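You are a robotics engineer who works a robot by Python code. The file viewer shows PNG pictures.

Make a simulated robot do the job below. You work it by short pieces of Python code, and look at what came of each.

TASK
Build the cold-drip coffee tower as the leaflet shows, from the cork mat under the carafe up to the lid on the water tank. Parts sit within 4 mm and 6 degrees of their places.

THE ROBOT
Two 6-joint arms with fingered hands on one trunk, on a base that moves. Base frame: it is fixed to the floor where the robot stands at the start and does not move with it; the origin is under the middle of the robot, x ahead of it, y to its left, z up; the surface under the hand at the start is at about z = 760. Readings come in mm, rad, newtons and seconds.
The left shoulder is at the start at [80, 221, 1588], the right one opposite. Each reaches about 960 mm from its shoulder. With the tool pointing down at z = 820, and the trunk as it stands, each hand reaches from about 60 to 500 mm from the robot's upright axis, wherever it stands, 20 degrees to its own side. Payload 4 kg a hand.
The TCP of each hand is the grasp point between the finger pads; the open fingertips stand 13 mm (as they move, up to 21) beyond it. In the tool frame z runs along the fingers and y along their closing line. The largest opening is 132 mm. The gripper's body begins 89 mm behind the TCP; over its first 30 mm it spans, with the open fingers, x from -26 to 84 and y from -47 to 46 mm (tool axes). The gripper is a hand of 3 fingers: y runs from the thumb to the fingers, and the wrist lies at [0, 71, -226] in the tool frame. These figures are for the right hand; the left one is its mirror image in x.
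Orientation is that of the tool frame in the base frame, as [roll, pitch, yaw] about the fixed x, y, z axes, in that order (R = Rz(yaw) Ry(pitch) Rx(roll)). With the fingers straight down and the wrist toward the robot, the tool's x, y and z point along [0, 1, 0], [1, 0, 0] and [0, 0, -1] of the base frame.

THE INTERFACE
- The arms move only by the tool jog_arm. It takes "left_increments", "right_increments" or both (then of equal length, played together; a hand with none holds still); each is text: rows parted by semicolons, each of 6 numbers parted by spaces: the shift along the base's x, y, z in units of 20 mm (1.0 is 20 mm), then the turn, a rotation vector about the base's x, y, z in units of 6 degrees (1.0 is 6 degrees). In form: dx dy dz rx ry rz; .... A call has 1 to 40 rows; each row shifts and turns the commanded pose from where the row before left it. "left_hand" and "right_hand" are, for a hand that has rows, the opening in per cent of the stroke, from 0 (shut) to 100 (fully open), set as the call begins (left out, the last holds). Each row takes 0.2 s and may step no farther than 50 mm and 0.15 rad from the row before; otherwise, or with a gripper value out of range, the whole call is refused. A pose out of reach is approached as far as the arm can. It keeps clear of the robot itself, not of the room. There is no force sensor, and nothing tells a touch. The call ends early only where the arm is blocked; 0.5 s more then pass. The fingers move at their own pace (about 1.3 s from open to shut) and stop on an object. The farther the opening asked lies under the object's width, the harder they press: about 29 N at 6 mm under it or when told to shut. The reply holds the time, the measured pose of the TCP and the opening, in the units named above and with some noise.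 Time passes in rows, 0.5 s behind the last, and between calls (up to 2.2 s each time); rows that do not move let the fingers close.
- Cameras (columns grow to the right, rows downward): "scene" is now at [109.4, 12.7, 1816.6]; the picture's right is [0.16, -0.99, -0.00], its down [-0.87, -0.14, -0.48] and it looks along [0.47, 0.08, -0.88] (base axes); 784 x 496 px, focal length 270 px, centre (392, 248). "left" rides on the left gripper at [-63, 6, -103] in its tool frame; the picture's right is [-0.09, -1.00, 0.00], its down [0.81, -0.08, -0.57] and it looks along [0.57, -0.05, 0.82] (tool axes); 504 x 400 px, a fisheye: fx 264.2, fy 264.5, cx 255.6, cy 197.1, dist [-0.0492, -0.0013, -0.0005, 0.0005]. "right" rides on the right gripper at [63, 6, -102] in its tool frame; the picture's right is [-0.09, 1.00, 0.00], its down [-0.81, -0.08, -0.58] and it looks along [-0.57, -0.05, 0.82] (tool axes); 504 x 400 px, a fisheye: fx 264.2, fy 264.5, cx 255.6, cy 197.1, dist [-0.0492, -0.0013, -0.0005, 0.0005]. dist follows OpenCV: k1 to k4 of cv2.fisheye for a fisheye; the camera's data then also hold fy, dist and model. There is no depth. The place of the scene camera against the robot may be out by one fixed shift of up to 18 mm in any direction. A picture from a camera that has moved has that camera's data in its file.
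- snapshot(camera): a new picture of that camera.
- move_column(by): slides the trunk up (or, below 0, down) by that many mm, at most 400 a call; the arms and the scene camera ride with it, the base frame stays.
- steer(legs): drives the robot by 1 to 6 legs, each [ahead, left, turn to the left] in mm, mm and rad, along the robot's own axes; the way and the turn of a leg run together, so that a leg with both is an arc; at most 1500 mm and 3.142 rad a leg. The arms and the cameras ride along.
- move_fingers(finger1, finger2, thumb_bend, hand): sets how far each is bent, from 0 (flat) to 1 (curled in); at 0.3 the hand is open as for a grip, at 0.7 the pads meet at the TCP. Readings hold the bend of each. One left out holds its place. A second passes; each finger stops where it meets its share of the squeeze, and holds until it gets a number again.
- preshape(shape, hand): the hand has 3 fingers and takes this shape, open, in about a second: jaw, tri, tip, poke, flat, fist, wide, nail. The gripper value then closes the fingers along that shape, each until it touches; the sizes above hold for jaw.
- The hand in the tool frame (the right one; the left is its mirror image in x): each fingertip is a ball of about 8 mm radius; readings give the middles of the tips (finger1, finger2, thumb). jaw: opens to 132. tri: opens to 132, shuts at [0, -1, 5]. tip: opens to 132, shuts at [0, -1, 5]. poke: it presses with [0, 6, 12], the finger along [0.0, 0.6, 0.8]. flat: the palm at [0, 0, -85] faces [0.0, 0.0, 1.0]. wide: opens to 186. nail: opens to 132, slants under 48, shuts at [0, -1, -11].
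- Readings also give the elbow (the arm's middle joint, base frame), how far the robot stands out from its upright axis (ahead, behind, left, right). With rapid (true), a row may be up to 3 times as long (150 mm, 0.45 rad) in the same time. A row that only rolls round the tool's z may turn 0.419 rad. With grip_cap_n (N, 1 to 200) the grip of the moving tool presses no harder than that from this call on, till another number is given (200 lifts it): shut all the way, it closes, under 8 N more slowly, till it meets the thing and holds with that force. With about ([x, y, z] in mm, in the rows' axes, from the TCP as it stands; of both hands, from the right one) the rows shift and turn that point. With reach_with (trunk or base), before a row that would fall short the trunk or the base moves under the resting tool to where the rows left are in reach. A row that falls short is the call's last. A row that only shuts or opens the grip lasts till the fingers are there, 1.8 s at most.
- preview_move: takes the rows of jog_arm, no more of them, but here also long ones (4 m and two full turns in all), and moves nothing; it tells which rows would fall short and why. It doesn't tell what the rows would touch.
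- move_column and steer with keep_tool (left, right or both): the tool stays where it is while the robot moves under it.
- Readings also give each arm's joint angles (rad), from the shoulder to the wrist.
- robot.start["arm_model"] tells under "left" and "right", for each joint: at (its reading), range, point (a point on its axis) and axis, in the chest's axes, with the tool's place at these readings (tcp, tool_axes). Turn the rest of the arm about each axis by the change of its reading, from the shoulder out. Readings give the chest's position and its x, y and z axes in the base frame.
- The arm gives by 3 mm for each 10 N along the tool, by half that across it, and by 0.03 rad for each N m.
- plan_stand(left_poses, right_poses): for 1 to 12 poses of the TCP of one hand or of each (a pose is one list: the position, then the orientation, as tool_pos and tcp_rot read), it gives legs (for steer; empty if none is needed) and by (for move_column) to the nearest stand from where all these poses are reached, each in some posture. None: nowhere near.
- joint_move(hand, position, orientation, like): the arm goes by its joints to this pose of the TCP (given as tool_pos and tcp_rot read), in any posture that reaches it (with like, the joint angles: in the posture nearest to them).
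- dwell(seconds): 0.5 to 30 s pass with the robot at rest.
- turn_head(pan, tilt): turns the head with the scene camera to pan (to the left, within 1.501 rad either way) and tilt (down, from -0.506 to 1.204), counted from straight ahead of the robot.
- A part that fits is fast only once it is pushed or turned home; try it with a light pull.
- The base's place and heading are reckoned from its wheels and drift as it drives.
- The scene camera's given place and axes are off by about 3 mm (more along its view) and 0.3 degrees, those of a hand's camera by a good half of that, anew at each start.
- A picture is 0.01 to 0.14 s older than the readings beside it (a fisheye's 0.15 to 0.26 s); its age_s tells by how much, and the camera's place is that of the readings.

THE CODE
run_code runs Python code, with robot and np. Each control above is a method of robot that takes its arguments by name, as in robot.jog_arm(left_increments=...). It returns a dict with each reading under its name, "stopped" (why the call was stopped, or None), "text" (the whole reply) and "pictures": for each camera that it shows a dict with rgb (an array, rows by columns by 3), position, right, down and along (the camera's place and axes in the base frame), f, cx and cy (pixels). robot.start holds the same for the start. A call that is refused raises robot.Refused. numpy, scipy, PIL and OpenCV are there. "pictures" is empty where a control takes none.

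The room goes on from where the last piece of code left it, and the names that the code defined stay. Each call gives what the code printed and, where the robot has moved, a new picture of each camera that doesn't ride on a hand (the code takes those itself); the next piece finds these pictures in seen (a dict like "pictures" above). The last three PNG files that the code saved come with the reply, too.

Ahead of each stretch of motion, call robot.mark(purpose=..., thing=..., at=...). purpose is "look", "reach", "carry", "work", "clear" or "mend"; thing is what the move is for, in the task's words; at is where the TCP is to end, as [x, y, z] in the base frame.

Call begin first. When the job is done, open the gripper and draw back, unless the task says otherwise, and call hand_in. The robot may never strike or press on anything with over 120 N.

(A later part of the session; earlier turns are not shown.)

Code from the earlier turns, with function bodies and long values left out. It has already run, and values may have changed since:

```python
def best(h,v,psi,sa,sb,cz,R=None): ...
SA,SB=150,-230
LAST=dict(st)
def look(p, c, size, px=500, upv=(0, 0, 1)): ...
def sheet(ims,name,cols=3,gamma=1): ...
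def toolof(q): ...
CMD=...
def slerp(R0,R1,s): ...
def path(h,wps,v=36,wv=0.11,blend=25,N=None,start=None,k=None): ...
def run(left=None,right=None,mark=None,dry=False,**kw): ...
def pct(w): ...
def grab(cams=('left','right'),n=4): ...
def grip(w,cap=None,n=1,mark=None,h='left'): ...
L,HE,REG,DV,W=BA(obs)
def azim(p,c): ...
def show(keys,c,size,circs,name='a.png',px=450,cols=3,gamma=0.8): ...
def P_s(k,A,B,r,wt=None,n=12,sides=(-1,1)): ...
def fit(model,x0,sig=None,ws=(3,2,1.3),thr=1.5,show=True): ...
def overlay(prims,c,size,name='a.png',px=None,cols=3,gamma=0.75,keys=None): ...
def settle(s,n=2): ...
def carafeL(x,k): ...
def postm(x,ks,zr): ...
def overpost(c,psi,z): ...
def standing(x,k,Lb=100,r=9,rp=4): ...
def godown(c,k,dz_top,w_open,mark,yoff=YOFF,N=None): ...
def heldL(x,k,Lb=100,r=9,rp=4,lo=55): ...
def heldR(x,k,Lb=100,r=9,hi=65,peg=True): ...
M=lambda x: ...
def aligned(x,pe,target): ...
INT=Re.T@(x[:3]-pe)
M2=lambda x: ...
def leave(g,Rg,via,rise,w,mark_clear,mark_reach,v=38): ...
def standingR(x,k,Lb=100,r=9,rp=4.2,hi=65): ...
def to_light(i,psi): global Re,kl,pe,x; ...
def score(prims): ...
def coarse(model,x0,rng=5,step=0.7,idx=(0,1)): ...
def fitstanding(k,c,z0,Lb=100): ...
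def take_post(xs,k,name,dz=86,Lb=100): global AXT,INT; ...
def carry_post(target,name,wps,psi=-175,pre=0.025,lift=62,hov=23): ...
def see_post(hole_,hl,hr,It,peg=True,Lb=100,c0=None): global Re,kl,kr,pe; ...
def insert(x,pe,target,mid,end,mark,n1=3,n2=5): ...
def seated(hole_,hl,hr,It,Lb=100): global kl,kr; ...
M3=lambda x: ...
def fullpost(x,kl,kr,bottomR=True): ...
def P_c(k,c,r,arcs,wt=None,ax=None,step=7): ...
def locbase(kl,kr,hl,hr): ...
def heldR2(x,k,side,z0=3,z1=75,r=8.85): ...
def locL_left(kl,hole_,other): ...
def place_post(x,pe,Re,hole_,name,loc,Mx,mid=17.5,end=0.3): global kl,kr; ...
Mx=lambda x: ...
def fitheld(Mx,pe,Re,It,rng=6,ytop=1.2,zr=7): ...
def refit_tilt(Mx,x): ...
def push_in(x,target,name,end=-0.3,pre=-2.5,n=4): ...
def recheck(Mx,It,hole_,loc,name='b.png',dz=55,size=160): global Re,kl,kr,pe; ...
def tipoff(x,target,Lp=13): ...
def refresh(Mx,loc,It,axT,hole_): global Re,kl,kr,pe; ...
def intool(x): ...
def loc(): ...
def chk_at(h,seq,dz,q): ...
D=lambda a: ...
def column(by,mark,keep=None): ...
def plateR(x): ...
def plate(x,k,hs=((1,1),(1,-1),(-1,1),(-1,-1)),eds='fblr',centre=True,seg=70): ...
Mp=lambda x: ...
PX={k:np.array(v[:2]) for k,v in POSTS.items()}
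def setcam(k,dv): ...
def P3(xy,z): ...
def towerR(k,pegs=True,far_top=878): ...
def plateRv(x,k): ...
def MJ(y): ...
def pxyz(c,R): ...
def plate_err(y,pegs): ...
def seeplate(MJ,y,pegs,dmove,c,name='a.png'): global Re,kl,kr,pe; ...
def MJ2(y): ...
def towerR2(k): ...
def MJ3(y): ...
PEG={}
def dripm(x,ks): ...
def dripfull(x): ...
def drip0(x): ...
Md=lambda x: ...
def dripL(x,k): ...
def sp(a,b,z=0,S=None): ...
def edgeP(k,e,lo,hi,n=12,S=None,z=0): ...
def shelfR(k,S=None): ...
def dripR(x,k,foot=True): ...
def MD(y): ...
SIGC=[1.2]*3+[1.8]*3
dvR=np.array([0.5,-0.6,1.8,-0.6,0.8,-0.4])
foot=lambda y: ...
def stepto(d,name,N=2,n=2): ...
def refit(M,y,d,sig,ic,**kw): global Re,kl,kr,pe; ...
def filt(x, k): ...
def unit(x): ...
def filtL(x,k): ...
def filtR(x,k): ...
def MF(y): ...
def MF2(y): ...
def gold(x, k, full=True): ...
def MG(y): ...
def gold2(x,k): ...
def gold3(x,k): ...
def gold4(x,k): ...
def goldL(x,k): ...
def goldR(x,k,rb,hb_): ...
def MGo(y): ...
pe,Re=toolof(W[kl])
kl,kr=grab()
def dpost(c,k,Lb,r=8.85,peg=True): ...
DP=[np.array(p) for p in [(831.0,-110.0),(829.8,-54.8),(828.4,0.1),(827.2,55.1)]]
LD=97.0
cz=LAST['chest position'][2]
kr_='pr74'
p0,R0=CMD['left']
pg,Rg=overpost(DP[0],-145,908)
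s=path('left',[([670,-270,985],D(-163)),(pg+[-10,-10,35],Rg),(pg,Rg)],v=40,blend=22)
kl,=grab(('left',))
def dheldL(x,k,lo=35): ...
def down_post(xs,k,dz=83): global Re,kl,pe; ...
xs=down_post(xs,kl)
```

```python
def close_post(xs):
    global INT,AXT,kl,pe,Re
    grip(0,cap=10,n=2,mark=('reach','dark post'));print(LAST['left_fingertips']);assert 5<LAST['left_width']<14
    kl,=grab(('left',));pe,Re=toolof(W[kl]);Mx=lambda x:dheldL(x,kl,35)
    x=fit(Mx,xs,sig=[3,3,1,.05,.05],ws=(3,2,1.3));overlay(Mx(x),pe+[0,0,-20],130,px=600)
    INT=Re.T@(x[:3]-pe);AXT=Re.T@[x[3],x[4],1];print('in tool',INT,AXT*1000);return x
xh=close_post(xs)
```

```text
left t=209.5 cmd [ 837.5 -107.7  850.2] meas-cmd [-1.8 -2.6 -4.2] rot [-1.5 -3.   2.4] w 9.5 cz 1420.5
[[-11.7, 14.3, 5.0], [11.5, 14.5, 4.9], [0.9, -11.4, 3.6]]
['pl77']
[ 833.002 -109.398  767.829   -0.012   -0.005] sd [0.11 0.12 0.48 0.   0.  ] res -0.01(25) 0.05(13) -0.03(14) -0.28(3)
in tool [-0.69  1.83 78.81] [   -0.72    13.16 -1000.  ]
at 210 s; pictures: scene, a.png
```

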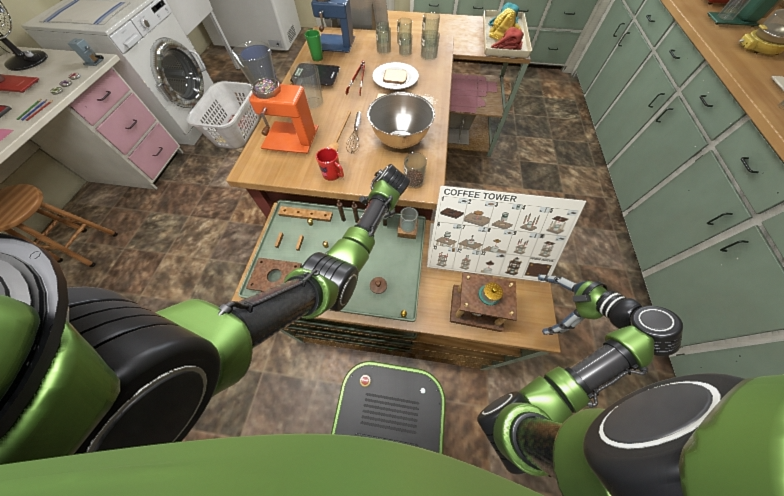

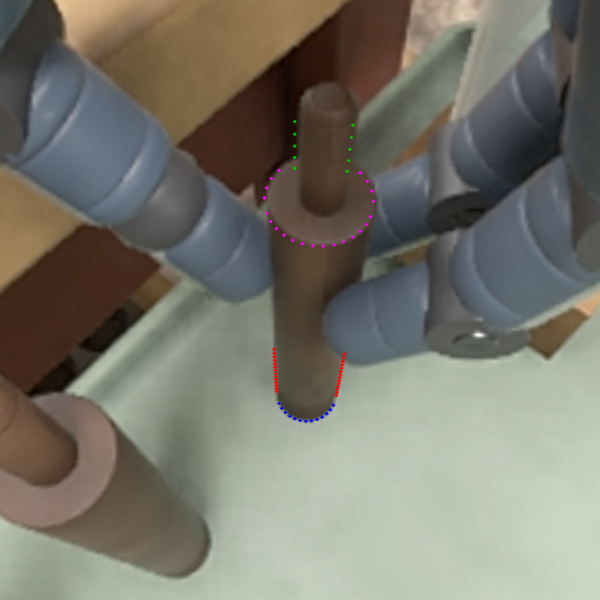

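```python
ZT=912.0;ZSH=899.3
def carry_dark(n,wps,psi=-180,hov=7,lift=50,err=(-2.0,-1.5,-3.0)):
    global kl,kr,pe,Re
    p0,R0=CMD['left'];R=D(psi);It=np.array([-0.6,1.8,80.0]);e=P3(PX[n],ZT+hov)-R@It-np.array(err)
    s=path('left',[(p0+[0,0,lift],R0)]+[(np.array(q,float),slerp(R0,R,f)) for q,f in wps]+[(e+[0,0,16],R),(e,R)],blend=18,v=38)
    run(settle(s),mark=('carry','dark post'));kl,kr=grab();pe,Re=toolof(W[kl]);print(pe-CMD['left'][0],LAST['left_fingertips']);setcam(kr,dvR)
    sheet([look(W[k],P3(PX[n],950),170,700)[0] for k in (kl,kr)],'a.png',2,0.8)
dvR=np.array([0.5,-0.4,2.3,-2.7,2.0,-1.8])
carry_dark('H3',[((730,-190,1000),0.4),((625,-440,1018),0.9)])
```

```text
left t=213.9 cmd [ 597.2 -527.9 1002. ] meas-cmd [-1.6 -2.3 -4.4] rot [ 0.  -1.6  8.2] w 9.0 cz 1419.4
['pl78', 'pr78']
[-2.82 -1.55 -3.  ] [[-12.0, 14.0, 4.9], [11.5, 14.5, 4.9], [0.9, -11.4, 3.6]]
at 214 s; pictures: scene, a.png
```

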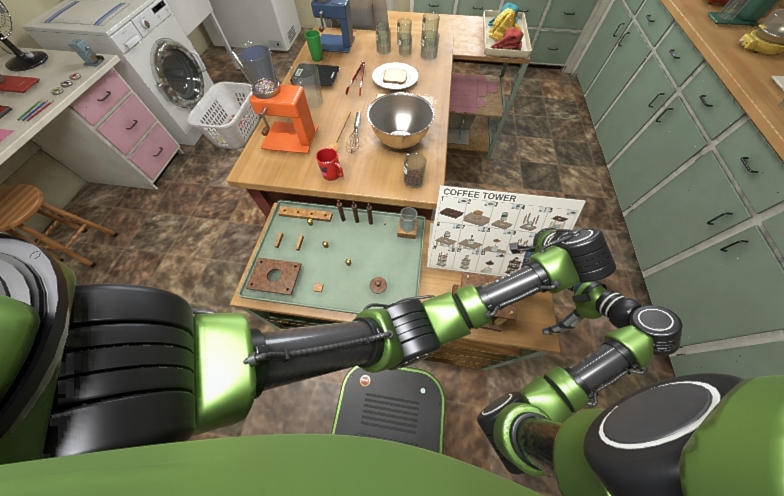

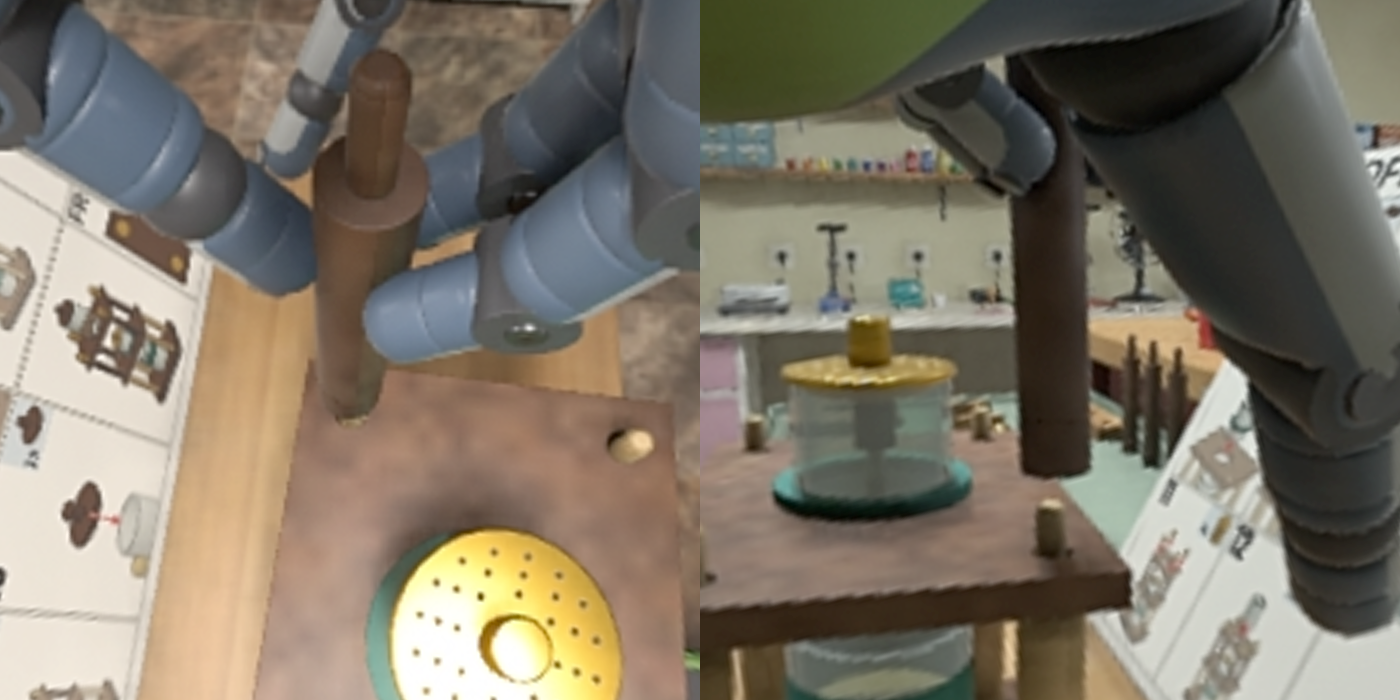

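```python
GC=np.array([553.4,-465.9,939.3])
def goldtop(k,arcs=((0,350),)): return [P_c(k,GC,25.3,list(arcs),(-1,-1,0) )]
def dheldR(x,k,z1=58,sides=(-1,1),arc=True):
    c=np.array(x[:3]);ax=unit(x);A=azim(W[k],c)
    return [P_s(k,c+ax*2,c+ax*z1,8.85,(1,1,1),16,sides=sides)]+([P_c(k,c,8.85,[(A-65,A+65)],(1,1,1),ax,10)] if arc else [])
def pegR(k,p): return [P_s(k,P3(p,901.5),P3(p,909),4,None,6)]
def mkMD(n,LM,RM=None,**kw):
    def M(y):
        setcam(kl,y[7:13]);setcam(kr,y[13:19])
        return dheldL(y,kl,30)+LM()+dheldR(y,kr,**kw)+pegR(kr,y[5:7])+(RM() if RM else towerR2(kr)+shelfR(kr))
    return M
sigP=np.r_[3,3,2,.05,.05,0.4,0.3,SIGC,SIGC]
LM3=lambda:[edgeP(kl,'r',-54,20,12),edgeP(kl,'b',-74,10,12),edgeP(kl,'f',-74,10,12)]+goldtop(kl)
M=mkMD('H3',LM3)
def initpost(M,n):
    y=np.r_[pe+Re@[-0.6,1.8,80],0,0,PX[n],np.zeros(6),dvR];M(y)
    x=fitheld(lambda x:dheldL(x,kl,30)+dheldR(x,kr,z1=45),pe,Re,np.array([-0.6,1.8,80]),rng=4.8,ytop=2.3,zr=3.6);y[:5]=x;return y
y=initpost(M,'H3');y=fit(M,y,sig=sigP,ws=(3,2,1.3));pe,Re=toolof(W[kl])
def rep(y,size=170):
    print('bottom-peg',y[:3]-P3(y[5:7],ZT),'tilt',y[3:5]*1000,'peg-PX',min(((y[5:7]-PX[n]) for n in PX),key=np.linalg.norm),'in tool',Re.T@(y[:3]-pe),'tool',pe-CMD['left'][0])
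    overlay(M(y),P3(y[5:7],945),size)
rep(y)
```

```text
[ 594.408 -528.966  920.468   -0.041   -0.003] sd [0.08 0.14 0.09 0.   0.  ] res -0.36(27) -0.35(11) -0.19(20) -0.03(10) 0.30(30) -0.02(13)
[ 594.512 -528.734  920.82    -0.034   -0.013  593.312 -528.697    1.089   -0.972    1.218    6.537    2.164   -0.846    0.528    0.372    2.778   -5.079    1.064   -1.661] sd [0.09 0.14 0.11 0.   0.   0.17 0.31 0.24 0.36 0.21 2.06 1.33 1.29 0.3  0.21 0.25 1.21 0.7  1.35] res -0.24(26) -0.03(11) -0.33(21) -0.10(10) 0.02(12) -0.20(12) -0.14(11) 0.20(41) 0.06(30) -0.09(13) 0.51(12) -0.18(12) -0.12(8) -0.04(8) -0.10(27) -0.04(27) -0.01(14) 0.21(14) 0.01(14) -0.12(10) 0.07(10) -0.02(4) 0.10(4)
bottom-peg [ 1.2  -0.04  8.82] tilt [-33.63 -12.61] peg-PX [-0.06  0.09] in tool [-0.48  0.58 78.99] tool [-2.   -1.85 -2.2 ]
at 214 s; pictures: a.png
```

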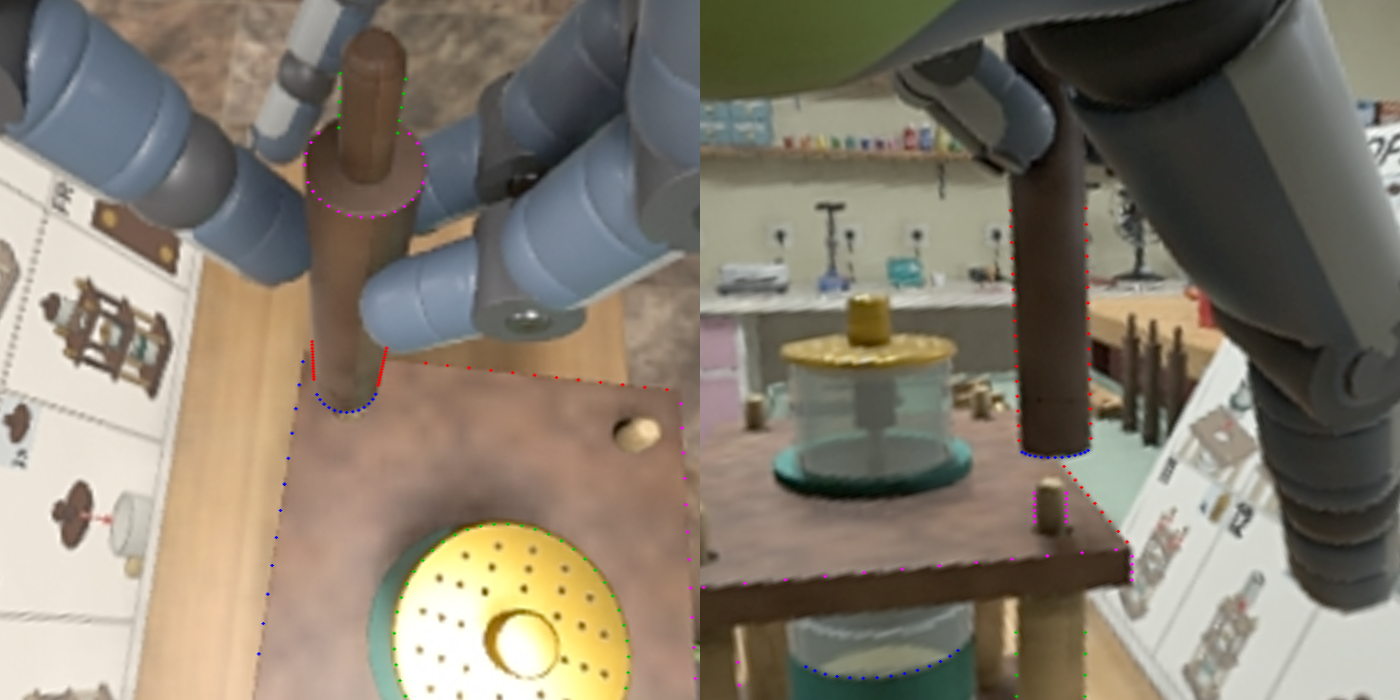

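```python
def step1(y,gap=2.2,bias=(0.0,0.3)):
    off=y[:3]-P3(y[5:7],ZT);d=np.array([-off[0]-6*y[3]+bias[0],-off[1]-6*y[4]+bias[1],gap-off[2]]);stepto(d,'dark post',N=2);return d
d=step1(y);sigP2=sigP.copy();sigP2[3:5]=0.01;sigP2[5:7]=0.15
y=refit(M,y,d,sigP2,7);rep(y,120)
```

```text
left t=215.0 cmd [ 596.2 -527.5  995.4] meas-cmd [-2.1 -2.3 -4. ] rot [-0.   0.6  8.2] w 9.0 cz 1419.4
['pl79', 'pr79']
tool [-1.56 -1.85 -2.98] in tool [-0.83  0.51 78.75]
bottom-peg [0.74 0.34 1.66] tilt [-34.43 -10.33] peg-PX [-0.08  0.11] in tool [-0.83  0.51 78.75] tool [-1.56 -1.85 -2.98]
at 215 s; pictures: scene, a.png
```

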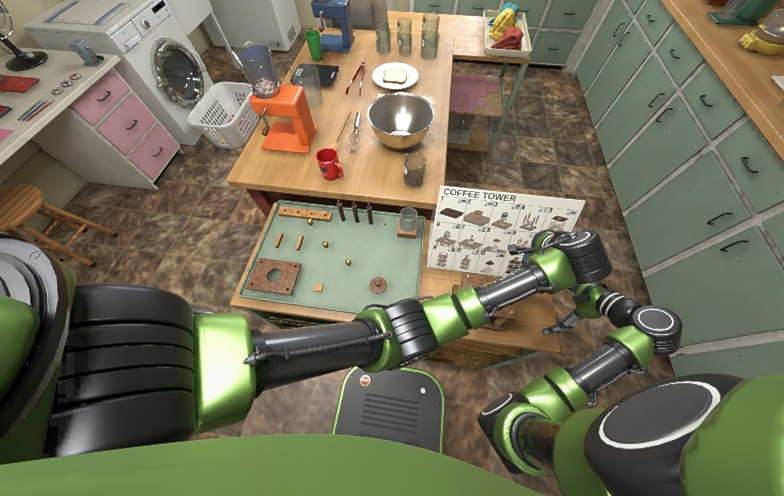

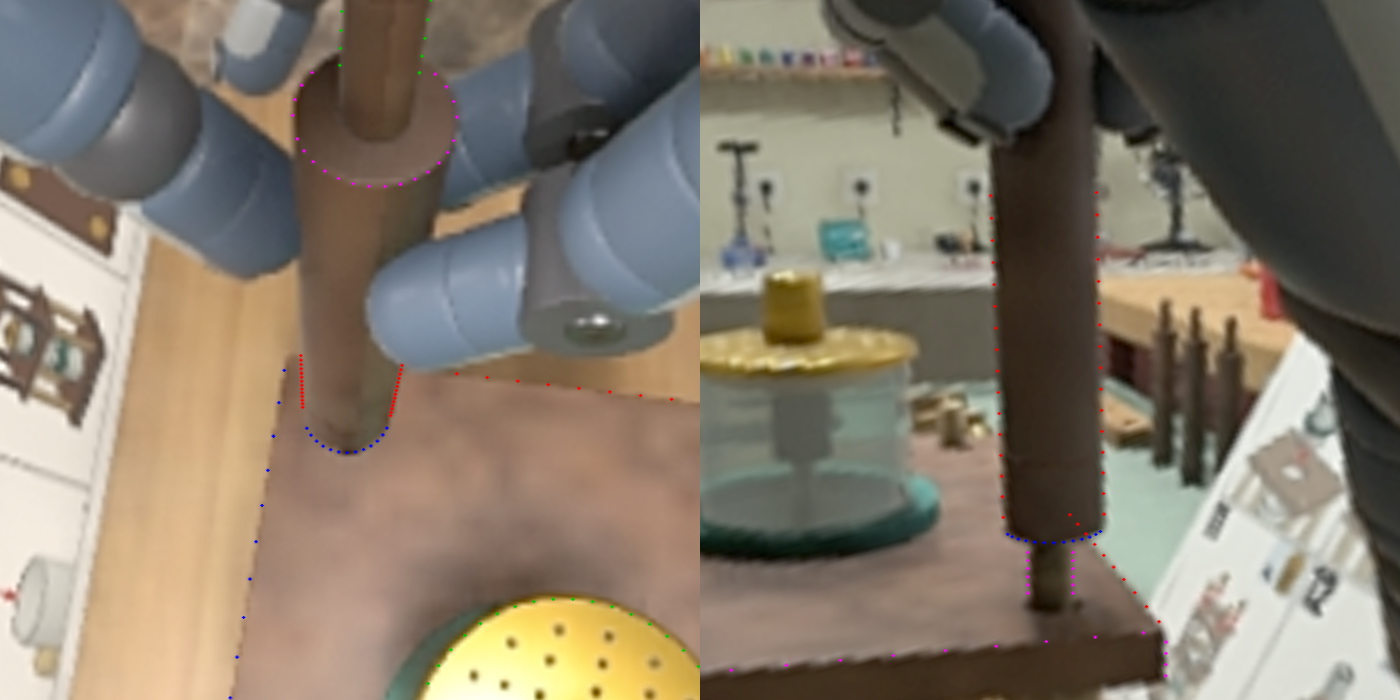

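```python
def seat(y,end=0.1,bias=(0,0)):
    off=y[:3]-P3(y[5:7],ZSH);d=np.array([-off[0]+bias[0],-off[1]+bias[1],end-off[2]]);p0,R0=CMD['left'];p1=p0+[d[0],d[1],-3.0]
    s=path('left',[(p1,R0)],N=1)+path('left',[(p0+d,R0)],N=3,start=(p1,R0),k=0.3)
    run(settle(s,1),mark=('carry','dark post'));return d
d=seat(y,bias=(0.2,0))
def mkM2(LM,RM=None,**kw):
    def M(y):
        setcam(kl,y[7:13]);setcam(kr,y[13:19])
        return dheldL(y,kl,30)+LM()+dheldR(y,kr,**kw)+(RM() if RM else towerR2(kr)+shelfR(kr))
    return M
M=mkM2(LM3);y=refit(M,y,d,sigP2,7);rep(y,120);print(y[2]-ZSH)
```

```text
left t=216.1 cmd [ 595.6 -527.8  981.1] meas-cmd [-1.2 -1.5 -1.9] rot [-1.  -1.6  8.2] w 8.9 cz 1419.4
['pl80', 'pr80']
tool [-1.4  -1.66 -0.46] in tool [-1.29  0.43 78.87]
bottom-peg [  0.47   0.93 -10.19] tilt [-35.75 -21.49] peg-PX [-0.08  0.11] in tool [-1.29  0.43 78.87] tool [-1.4  -1.66 -0.46]
2.5081748732861797
at 216 s; pictures: scene, a.png
```

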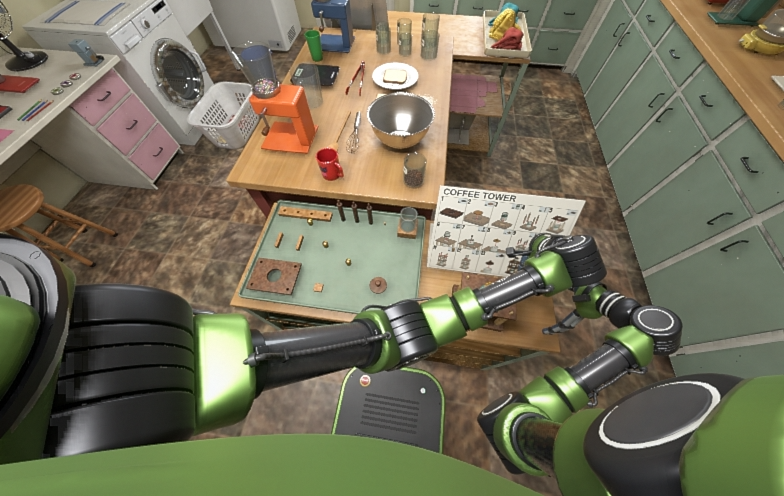

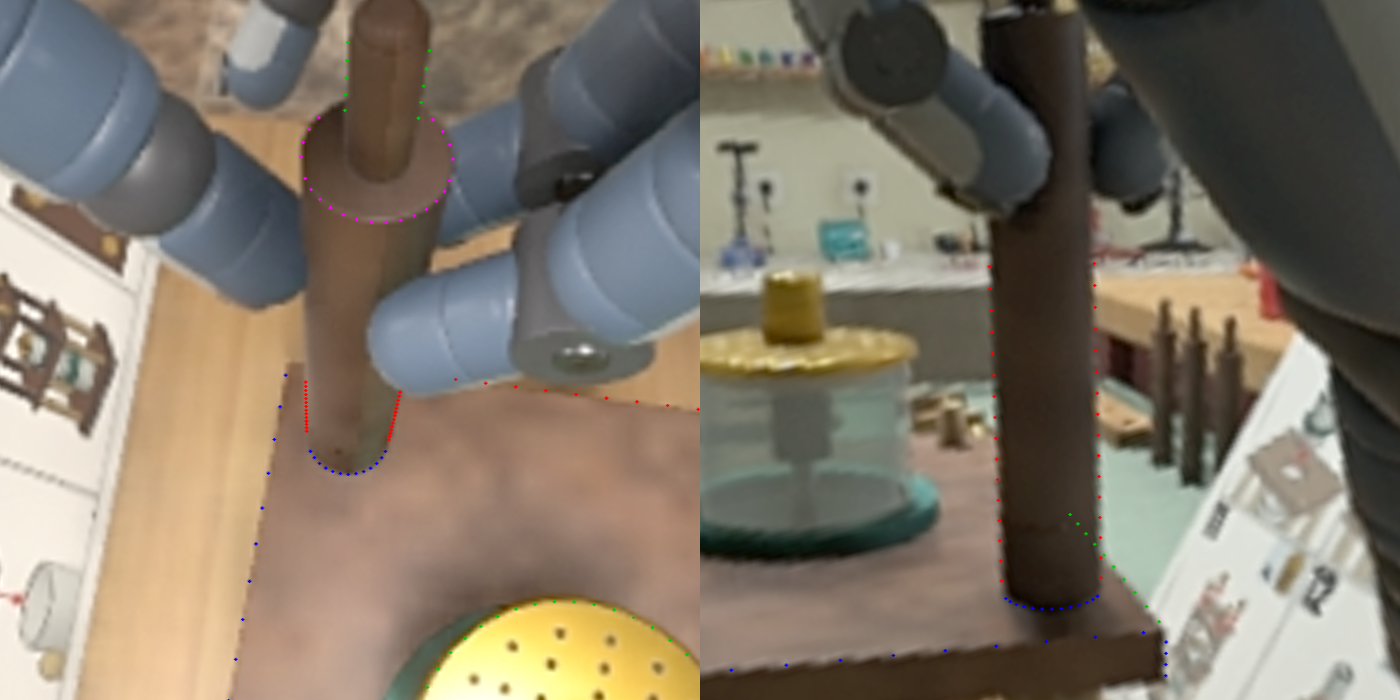

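```python
kprev=(kl,kr)
d=np.array([0.0357*75-0.2,0.017*75-0.3,0]);stepto(d,'dark post',N=2)
sg=sigP2.copy();sg[3:5]=0.05
y0=y.copy();y0[3:5]=0
y=refit(M,y0,np.array([0,0,-1]),sg,7);rep(y,120);print(y[2]-ZSH)
```

```text
left t=217.0 cmd [ 598.1 -526.8  981.1] meas-cmd [-2.7 -0.9 -2.3] rot [-1.   0.6  8.2] w 9.0 cz 1419.4
['pl81', 'pr81']
tool [-2.13 -1.96 -2.33] in tool [-0.65  2.63 79.07]
bottom-peg [  0.09   0.57 -12.28] tilt [ -8.46 -13.17] peg-PX [-0.08  0.11] in tool [-0.65  2.63 79.07] tool [-2.13 -1.96 -2.33]
0.4247549302558582
at 217 s; pictures: scene, a.png
```

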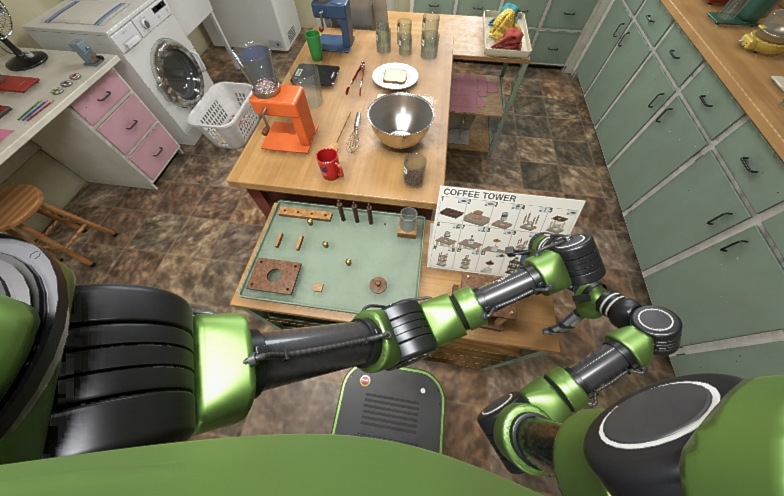

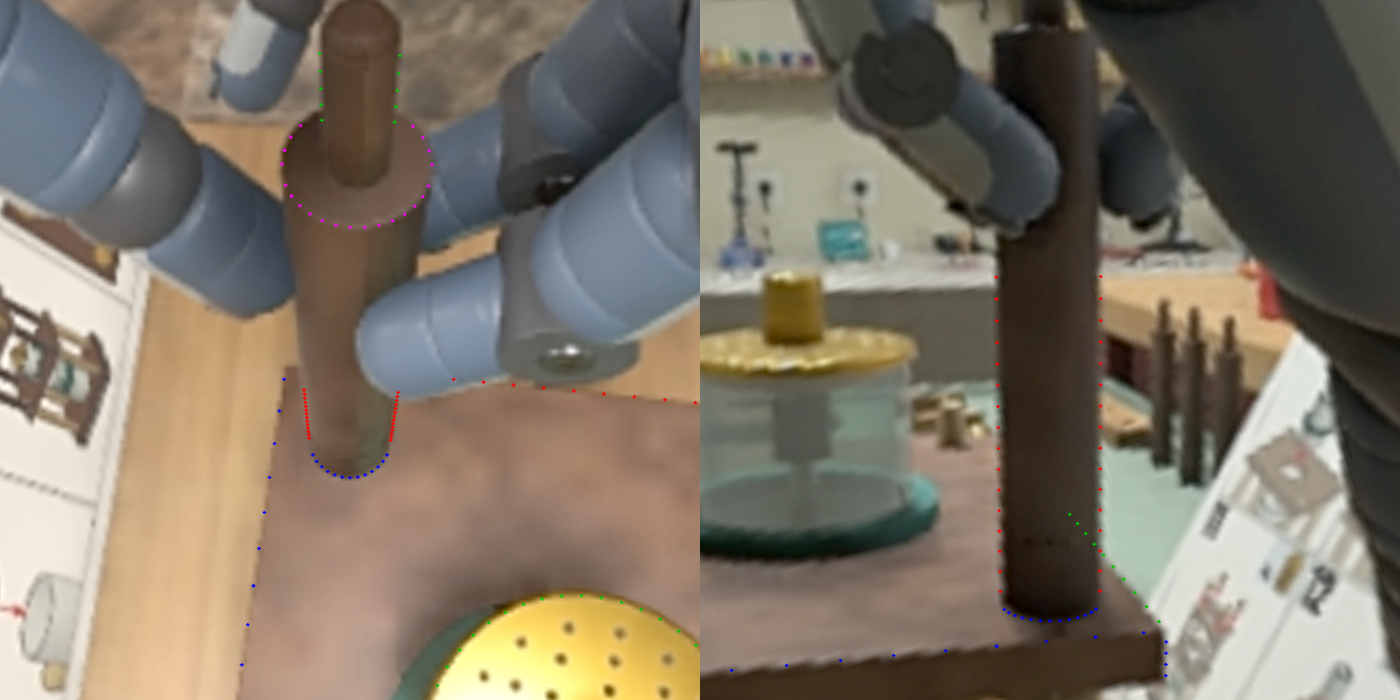

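```python
DX={}
def release_post(n,y,w=30):
    global kl,kr,pe,Re
    grip(w,mark=('clear','dark post'),n=1)
    y0=y.copy();y0[3:5]=0;sg=sigP2.copy();sg[3:5]=0.05
    y=refit(M,y0,np.zeros(3),sg,7);print('free: off',y[:3]-P3(y[5:7],ZSH),'tilt',y[3:5]*1000,'top',y[:3]+LD*unit(y));DX[n]=y[:5].copy();overlay(M(y),P3(y[5:7],945),130,name='b.png');return y
y=release_post('H3',y)
assert abs(y[2]-ZSH)<1.2 and np.abs(y[3:5]).max()<0.025
def to_dark(i,psi,via=(680,-300,1035)):
    global kl
    p0,R0=CMD['left']
    run(path('left',[(p0+[0,0,58],R0)],N=3),mark=('clear','dark post'))
    pg,Rg=overpost(DP[i]+[1.5,0.3],psi,908)
    s=path('left',[(np.array(via,float),slerp(R0,Rg,0.45)),(pg+[-10,-10,38],Rg),(pg,Rg)],v=40,blend=22)
    run(settle(s),mark=('reach','dark post'),left_hand=pct(44))
    kl,=grab(('left',));xs=fitstanding(kl,DP[i]+[1.5,0.3],767.0,LD);print(xs);return xs
xs=to_dark(1,-143)
```

```text
left t=218.2 cmd [ 598.1 -526.8  981.1] meas-cmd [-2.2 -0.7 -4.4] rot [-1.   0.6  8.2] w 31.7 cz 1419.4
['pl82', 'pr82']
tool [-2.04 -1.6  -4.19] in tool [-0.32  2.78 77.19]
free: off [0.04 0.5  0.44] tilt [ 4.16 -8.46] top [ 593.74 -528.99  996.73]
left t=219.4 cmd [ 598.1 -526.8 1039.1] meas-cmd [-0.4 -1.5 -3.4] rot [-1.  -1.6  8.2] w 31.8 cz 1419.4
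left t=223.4 cmd [834.  -52.1 909.8] meas-cmd [-1.2 -1.5 -0.7] rot [-0.4 -1.1  7.4] w 45.2 cz 1421.6
['pl83']
[833.741 -54.823 765.118] sd [0.11 0.12 0.46] res 0.02(28) 0.04(18) 0.16(12) -0.07(17) 0.39(11)
in tool [  1.57   1.06 143.6 ] [-0.35 -1.08 -1.08]
[833.74 -54.82 765.12]
at 223 s; pictures: scene, b.png, a.png
```

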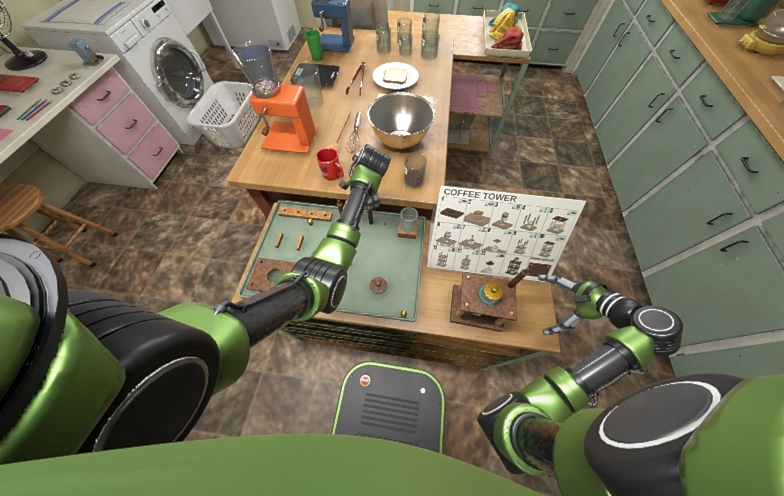

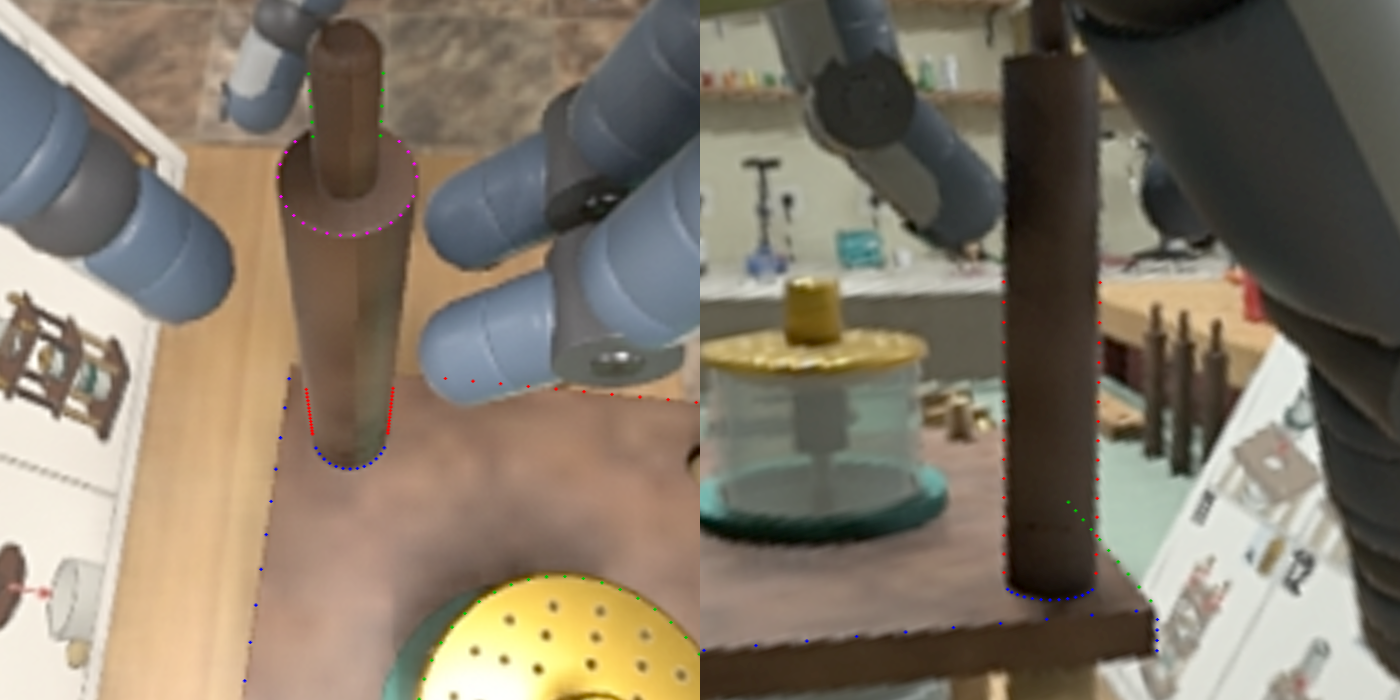

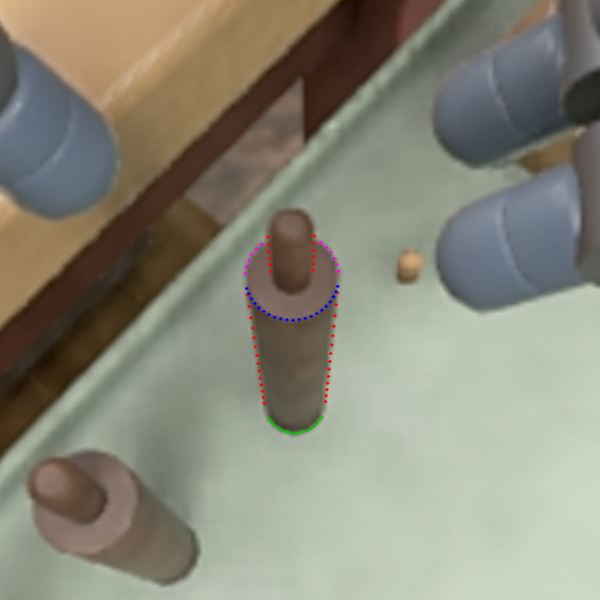

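```python
def refit_stand(xs,k): return fit(lambda x:standing(x,k,LD),[xs[0],xs[1],767.2],sig=[3,3,0.1],ws=(2,1.3))
xs=refit_stand(xs,kl);xs=down_post(xs,kl,dz=81)
```

```text
[833.335 -54.356 767.019] sd [0.07 0.08 0.26] res 0.15(28) 0.05(19) 0.40(12) 0.12(17) 0.18(11)
left t=225.0 cmd [835.  -52.3 849.1] meas-cmd [-1.5 -0.7 -3.7] rot [ 0.4 -0.5  7.4] w 34.5 cz 1421.6
['pl84']
[831.564 -54.882 767.424   0.      0.   ] sd [0.08 0.1  0.22 0.   0.  ] res 0.03(28) 0.05(13) -0.15(19) -0.39(9)
grip point in tool [0.53 2.84 2.91] bottom [ 0.49  2.87 78.91]
at 225 s; pictures: scene, a.png
```

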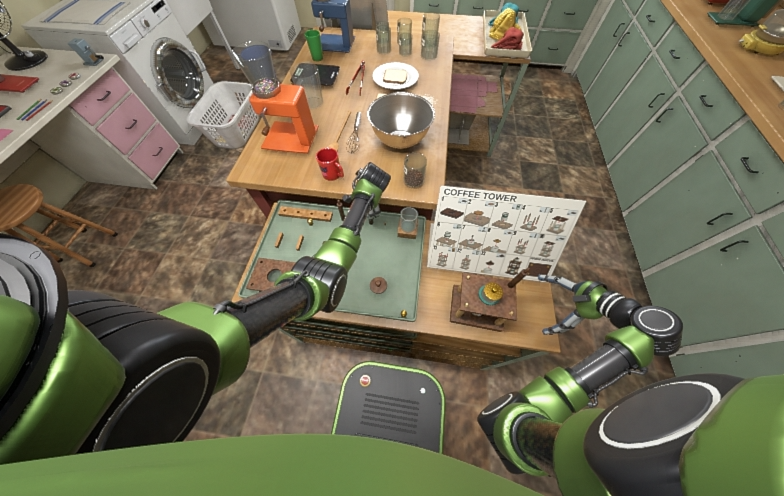

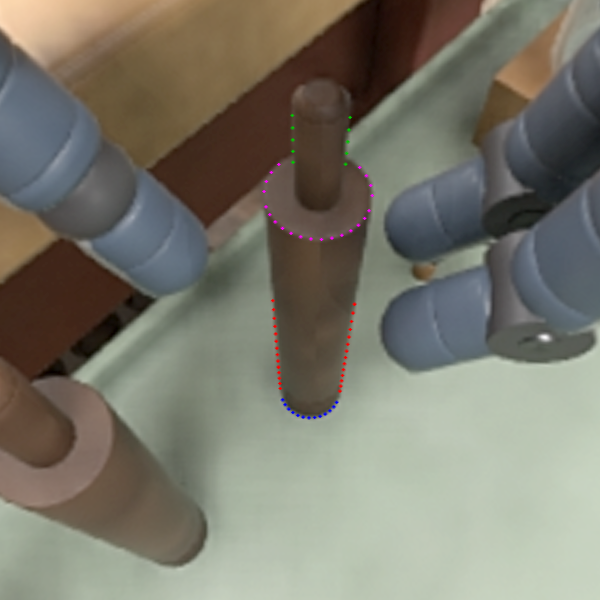

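```python
xh=close_post(xs)
def carry_dark(n,wps,psi=-180,hov=7,lift=50,err=(-2.0,-1.8,-2.5),It=(-0.5,1.0,78.5)):
    global kl,kr,pe,Re
    p0,R0=CMD['left'];R=D(psi);e=P3(PX[n],ZT+hov)-R@np.array(It)-np.array(err)
    s=path('left',[(p0+[0,0,lift],R0)]+[(np.array(q,float),slerp(R0,R,f)) for q,f in wps]+[(e+[0,0,16],R),(e,R)],blend=18,v=38)
    run(settle(s),mark=('carry','dark post'));kl,kr=grab();pe,Re=toolof(W[kl]);print(pe-CMD['left'][0],LAST['left_fingertips']);setcam(kr,dvR)
    sheet([look(W[k],P3(PX[n],950),190,700)[0] for k in (kl,kr)],'a.png',2,0.8)
carry_dark('H2',[((730,-140,985),0.3),((520,-340,1016),0.85),((492,-450,1018),1.0)],psi=-182,It=(-0.5,1.0,INT[2]))
```

```text
left t=226.8 cmd [835.  -52.3 849.1] meas-cmd [-1.4 -0.6 -3.6] rot [-0.4 -1.1  7.4] w 10.3 cz 1421.6
[[-12.0, 14.3, 5.9], [12.4, 15.5, 5.4], [0.5, -11.2, 3.5]]
['pl85']
[831.973 -54.56  769.719  -0.022  -0.004] sd [0.11 0.11 0.43 0.   0.  ] res -0.00(24) -0.04(13) -0.00(19) 0.16(9)
in tool [ 0.48  2.45 76.74] [   -9.35    19.3  -1000.02]
left t=231.7 cmd [ 511.5 -523.7  998.2] meas-cmd [-2.8 -1.8 -1.5] rot [ 0.   0.6 10.1] w 10.1 cz 1420.6
['pl86', 'pr86']
[-2.96 -0.7  -2.1 ] [[-12.0, 11.5, 3.3], [12.4, 14.1, 5.0], [0.5, -11.2, 3.5]]
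at 232 s; pictures: scene, a.png
```

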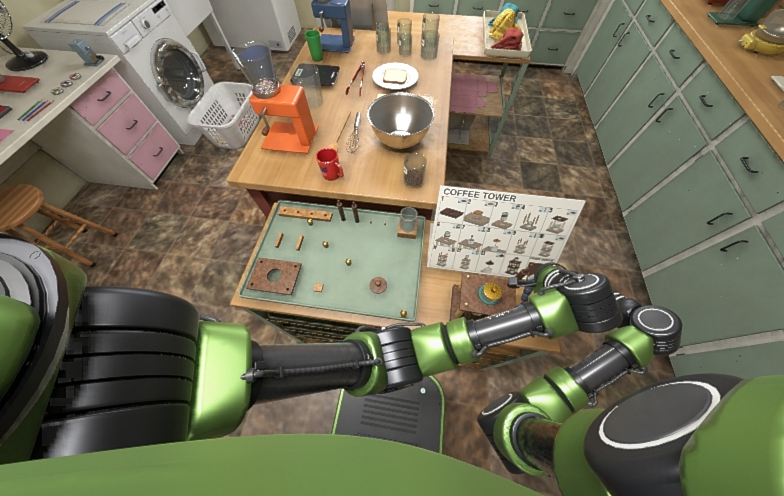

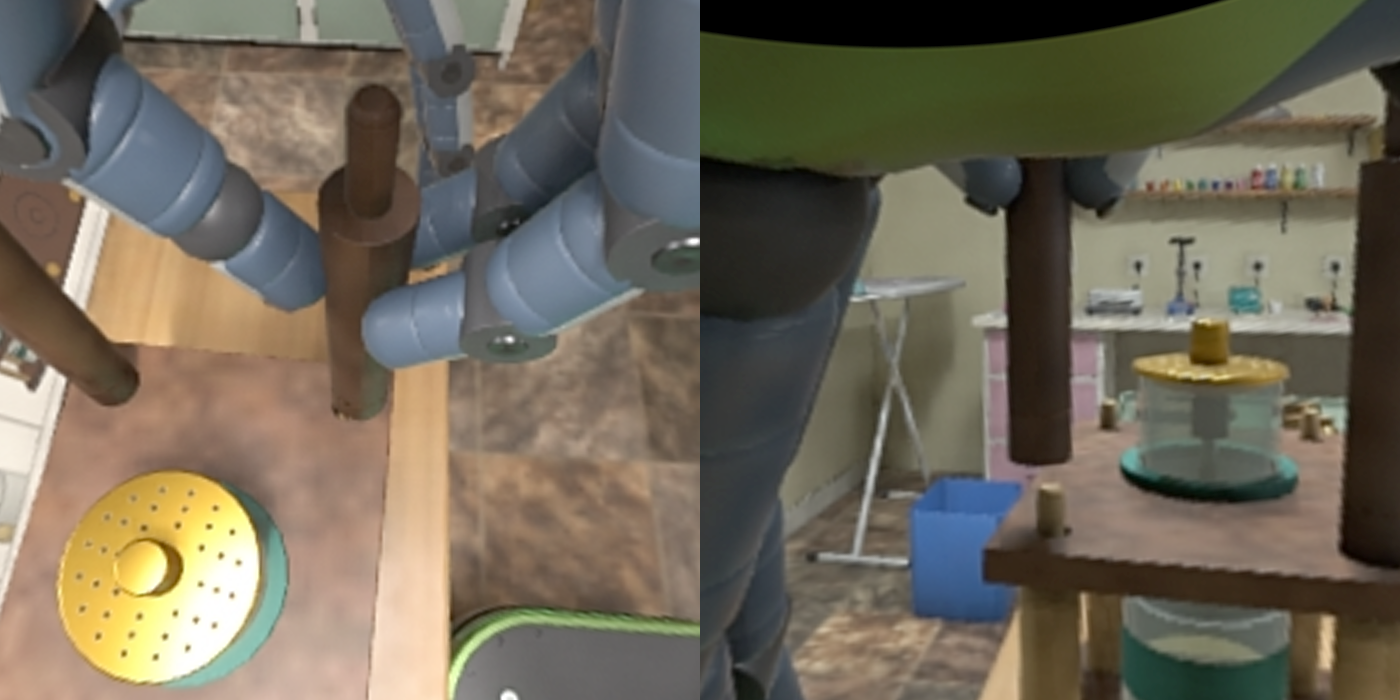

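```python
LM2=lambda:[edgeP(kl,'r',-25,35,12),edgeP(kl,'b',-55,20,12),edgeP(kl,'f',-60,30,12)]+goldtop(kl)
M=mkMD('H2',LM2)
def initpost(M,n,It,**kw):
    y=np.r_[pe+Re@It,0,0,PX[n],np.zeros(6),dvR];M(y)
    x=fitheld(lambda x:dheldL(x,kl,30)+dheldR(x,kr,z1=45,**kw),pe,Re,np.array(It),rng=4.8,ytop=2.3,zr=3.6);y[:5]=x;return y
y=initpost(M,'H2',[0,2,77.5]);y=fit(M,y,sig=sigP,ws=(3,2,1.3));pe,Re=toolof(W[kl]);rep(y)
```

```text
[ 505.198 -523.186  919.601    0.001   -0.013] sd [0.05 0.09 0.07 0.   0.  ] res -0.25(21) 0.05(11) 0.18(20) 0.17(9) 0.04(32) 0.04(13)
[ 505.306 -523.112  919.781    0.001   -0.023  508.649 -524.962    0.51     0.161    2.093    1.957    1.347   -4.982    0.664    0.237    2.804   -5.565    1.697   -1.024] sd [0.1  0.15 0.11 0.   0.   0.12 0.3  0.22 0.33 0.2  1.75 1.19 1.89 0.34 0.23 0.27 1.3  0.69 1.53] res -0.09(21) 0.07(11) -0.32(19) -0.13(9) -0.01(11) -0.11(12) -0.04(12) 0.15(44) 0.04(32) -0.03(13) 0.13(12) -0.14(13) -0.13(8) 0.04(8) -0.05(28) -0.03(28) -0.08(14) 0.19(14) -0.09(12) -0.11(9) -0.11(7) -0.02(4) 0.03(4)
bottom-peg [-3.34  1.85  7.78] tilt [  1.11 -23.13] peg-PX [0.1  0.04] in tool [-0.65  3.17 78.33] tool [-2.9  -0.36 -0.13]
at 232 s; pictures: a.png
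```

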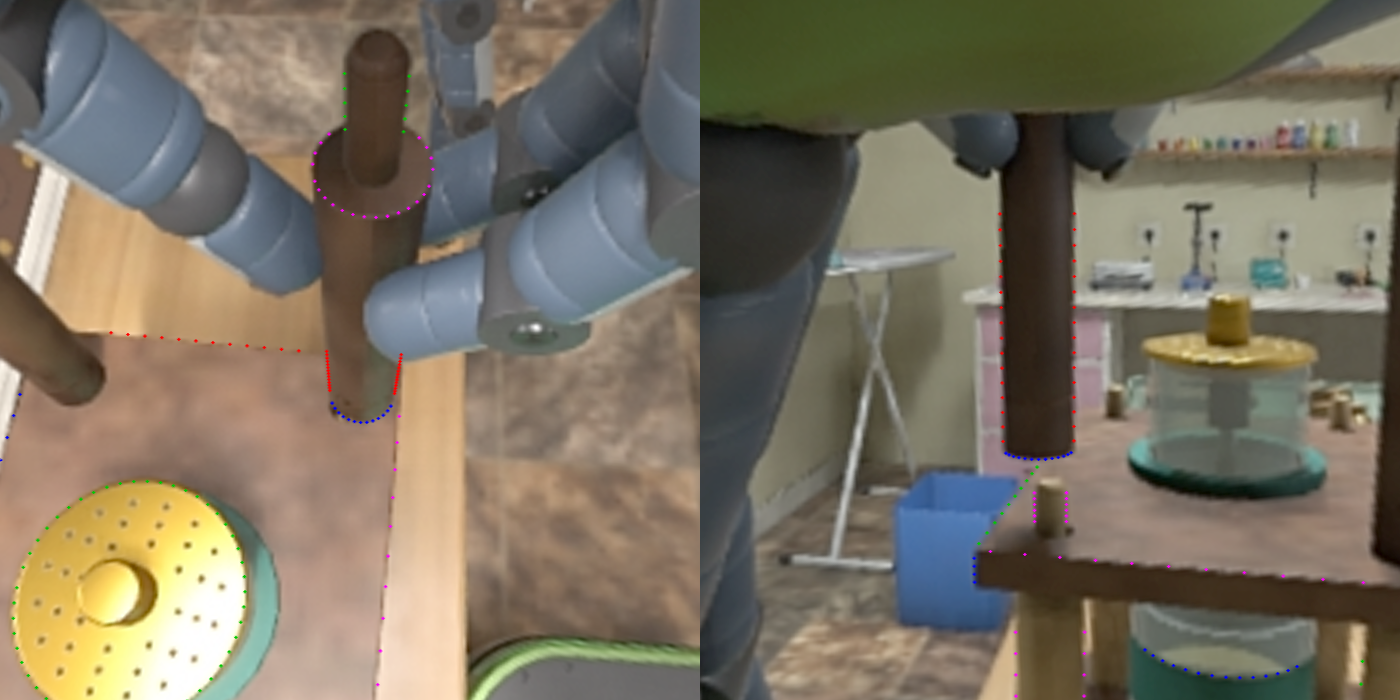

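```python
d=step1(y,gap=2.4,bias=(0,0.6));y=refit(M,y,d,sigP2,7);rep(y,120)
```

```text
left t=232.8 cmd [ 514.9 -524.8  992.9] meas-cmd [-1.4 -0.8 -2.7] rot [-2.   0.7 10.1] w 10.1 cz 1420.6
['pl87', 'pr87']
tool [-2.09 -0.13 -3.71] in tool [-0.57  2.98 78.55]
bottom-peg [ 1.04  0.63 -1.4 ] tilt [ -2.16 -19.7 ] peg-PX [0.09 0.04] in tool [-0.57  2.98 78.55] tool [-2.09 -0.13 -3.71]
at 233 s; pictures: scene, a.png
```

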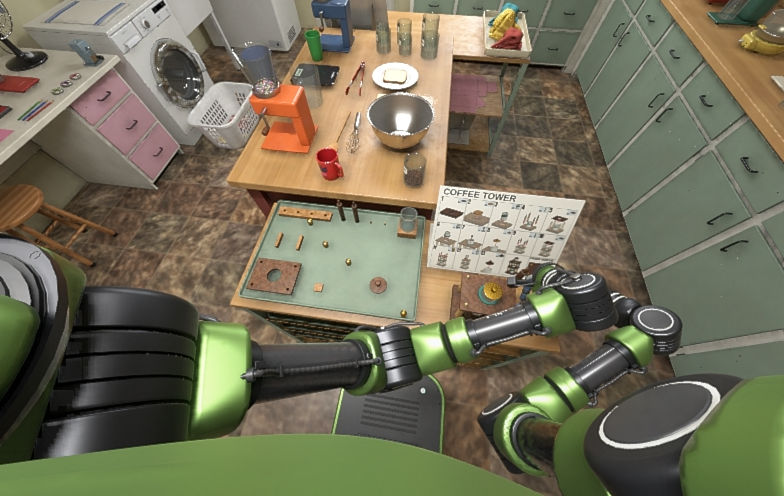

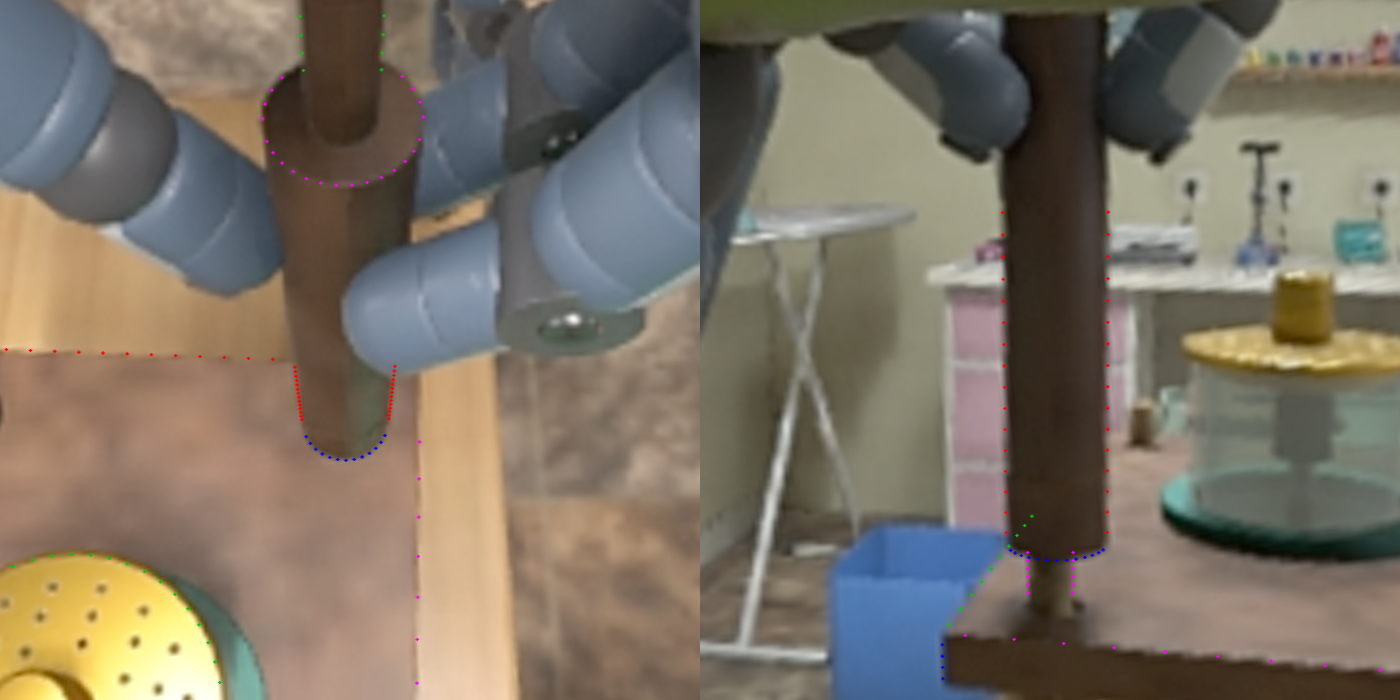

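```python
def seat(y,end=0.2,bb=(0,0.4),tb=(0.0,-0.008)):
    off=y[:3]-P3(y[5:7],ZSH)-[bb[0],bb[1],0];t=y[3:5]-np.array(tb);p0,R0=CMD['left']
    gap=y[2]-ZT;dz1=-max(2.0,gap+3.0);p1=p0+[-off[0],-off[1],dz1]
    d=np.array([-off[0]-73*t[0],-off[1]-73*t[1],end-off[2]]);p2=p0+d*[1,1,0]+[0,0,dz1-3.5]
    s=path('left',[(p1,R0)],N=2 if dz1<-3.5 else 1,k=0.3)+[(p2,R0)]+path('left',[(p0+d,R0)],N=2,start=(p2,R0),k=0.3)
    print('d',d);run(settle(s,1),mark=('carry','dark post'));return d
d=seat(y)
M=mkM2(LM2);y0=y.copy();y0[:2]=y[5:7];y0[3:5]=0;sg=sigP2.copy();sg[3:5]=0.05
y=refit(M,y0,d*[0,0,1],sg,7);rep(y,120);print(y[2]-ZSH)
```

```text
d [ -0.89   0.63 -11.1 ]
left t=234.0 cmd [ 514.  -524.2  981.8] meas-cmd [-2.6 -1.4 -2.1] rot [ 0.   0.6 10.1] w 10.1 cz 1420.6
['pl88', 'pr88']
tool [-2.4  -0.98 -0.6 ] in tool [-0.65  2.93 78.61]
bottom-peg [-0.2   0.46 -9.43] tilt [ -1.44 -19.75] peg-PX [0.09 0.04] in tool [-0.65  2.93 78.61] tool [-2.4  -0.98 -0.6 ]
3.266010903259371
at 234 s; pictures: scene, a.png
```

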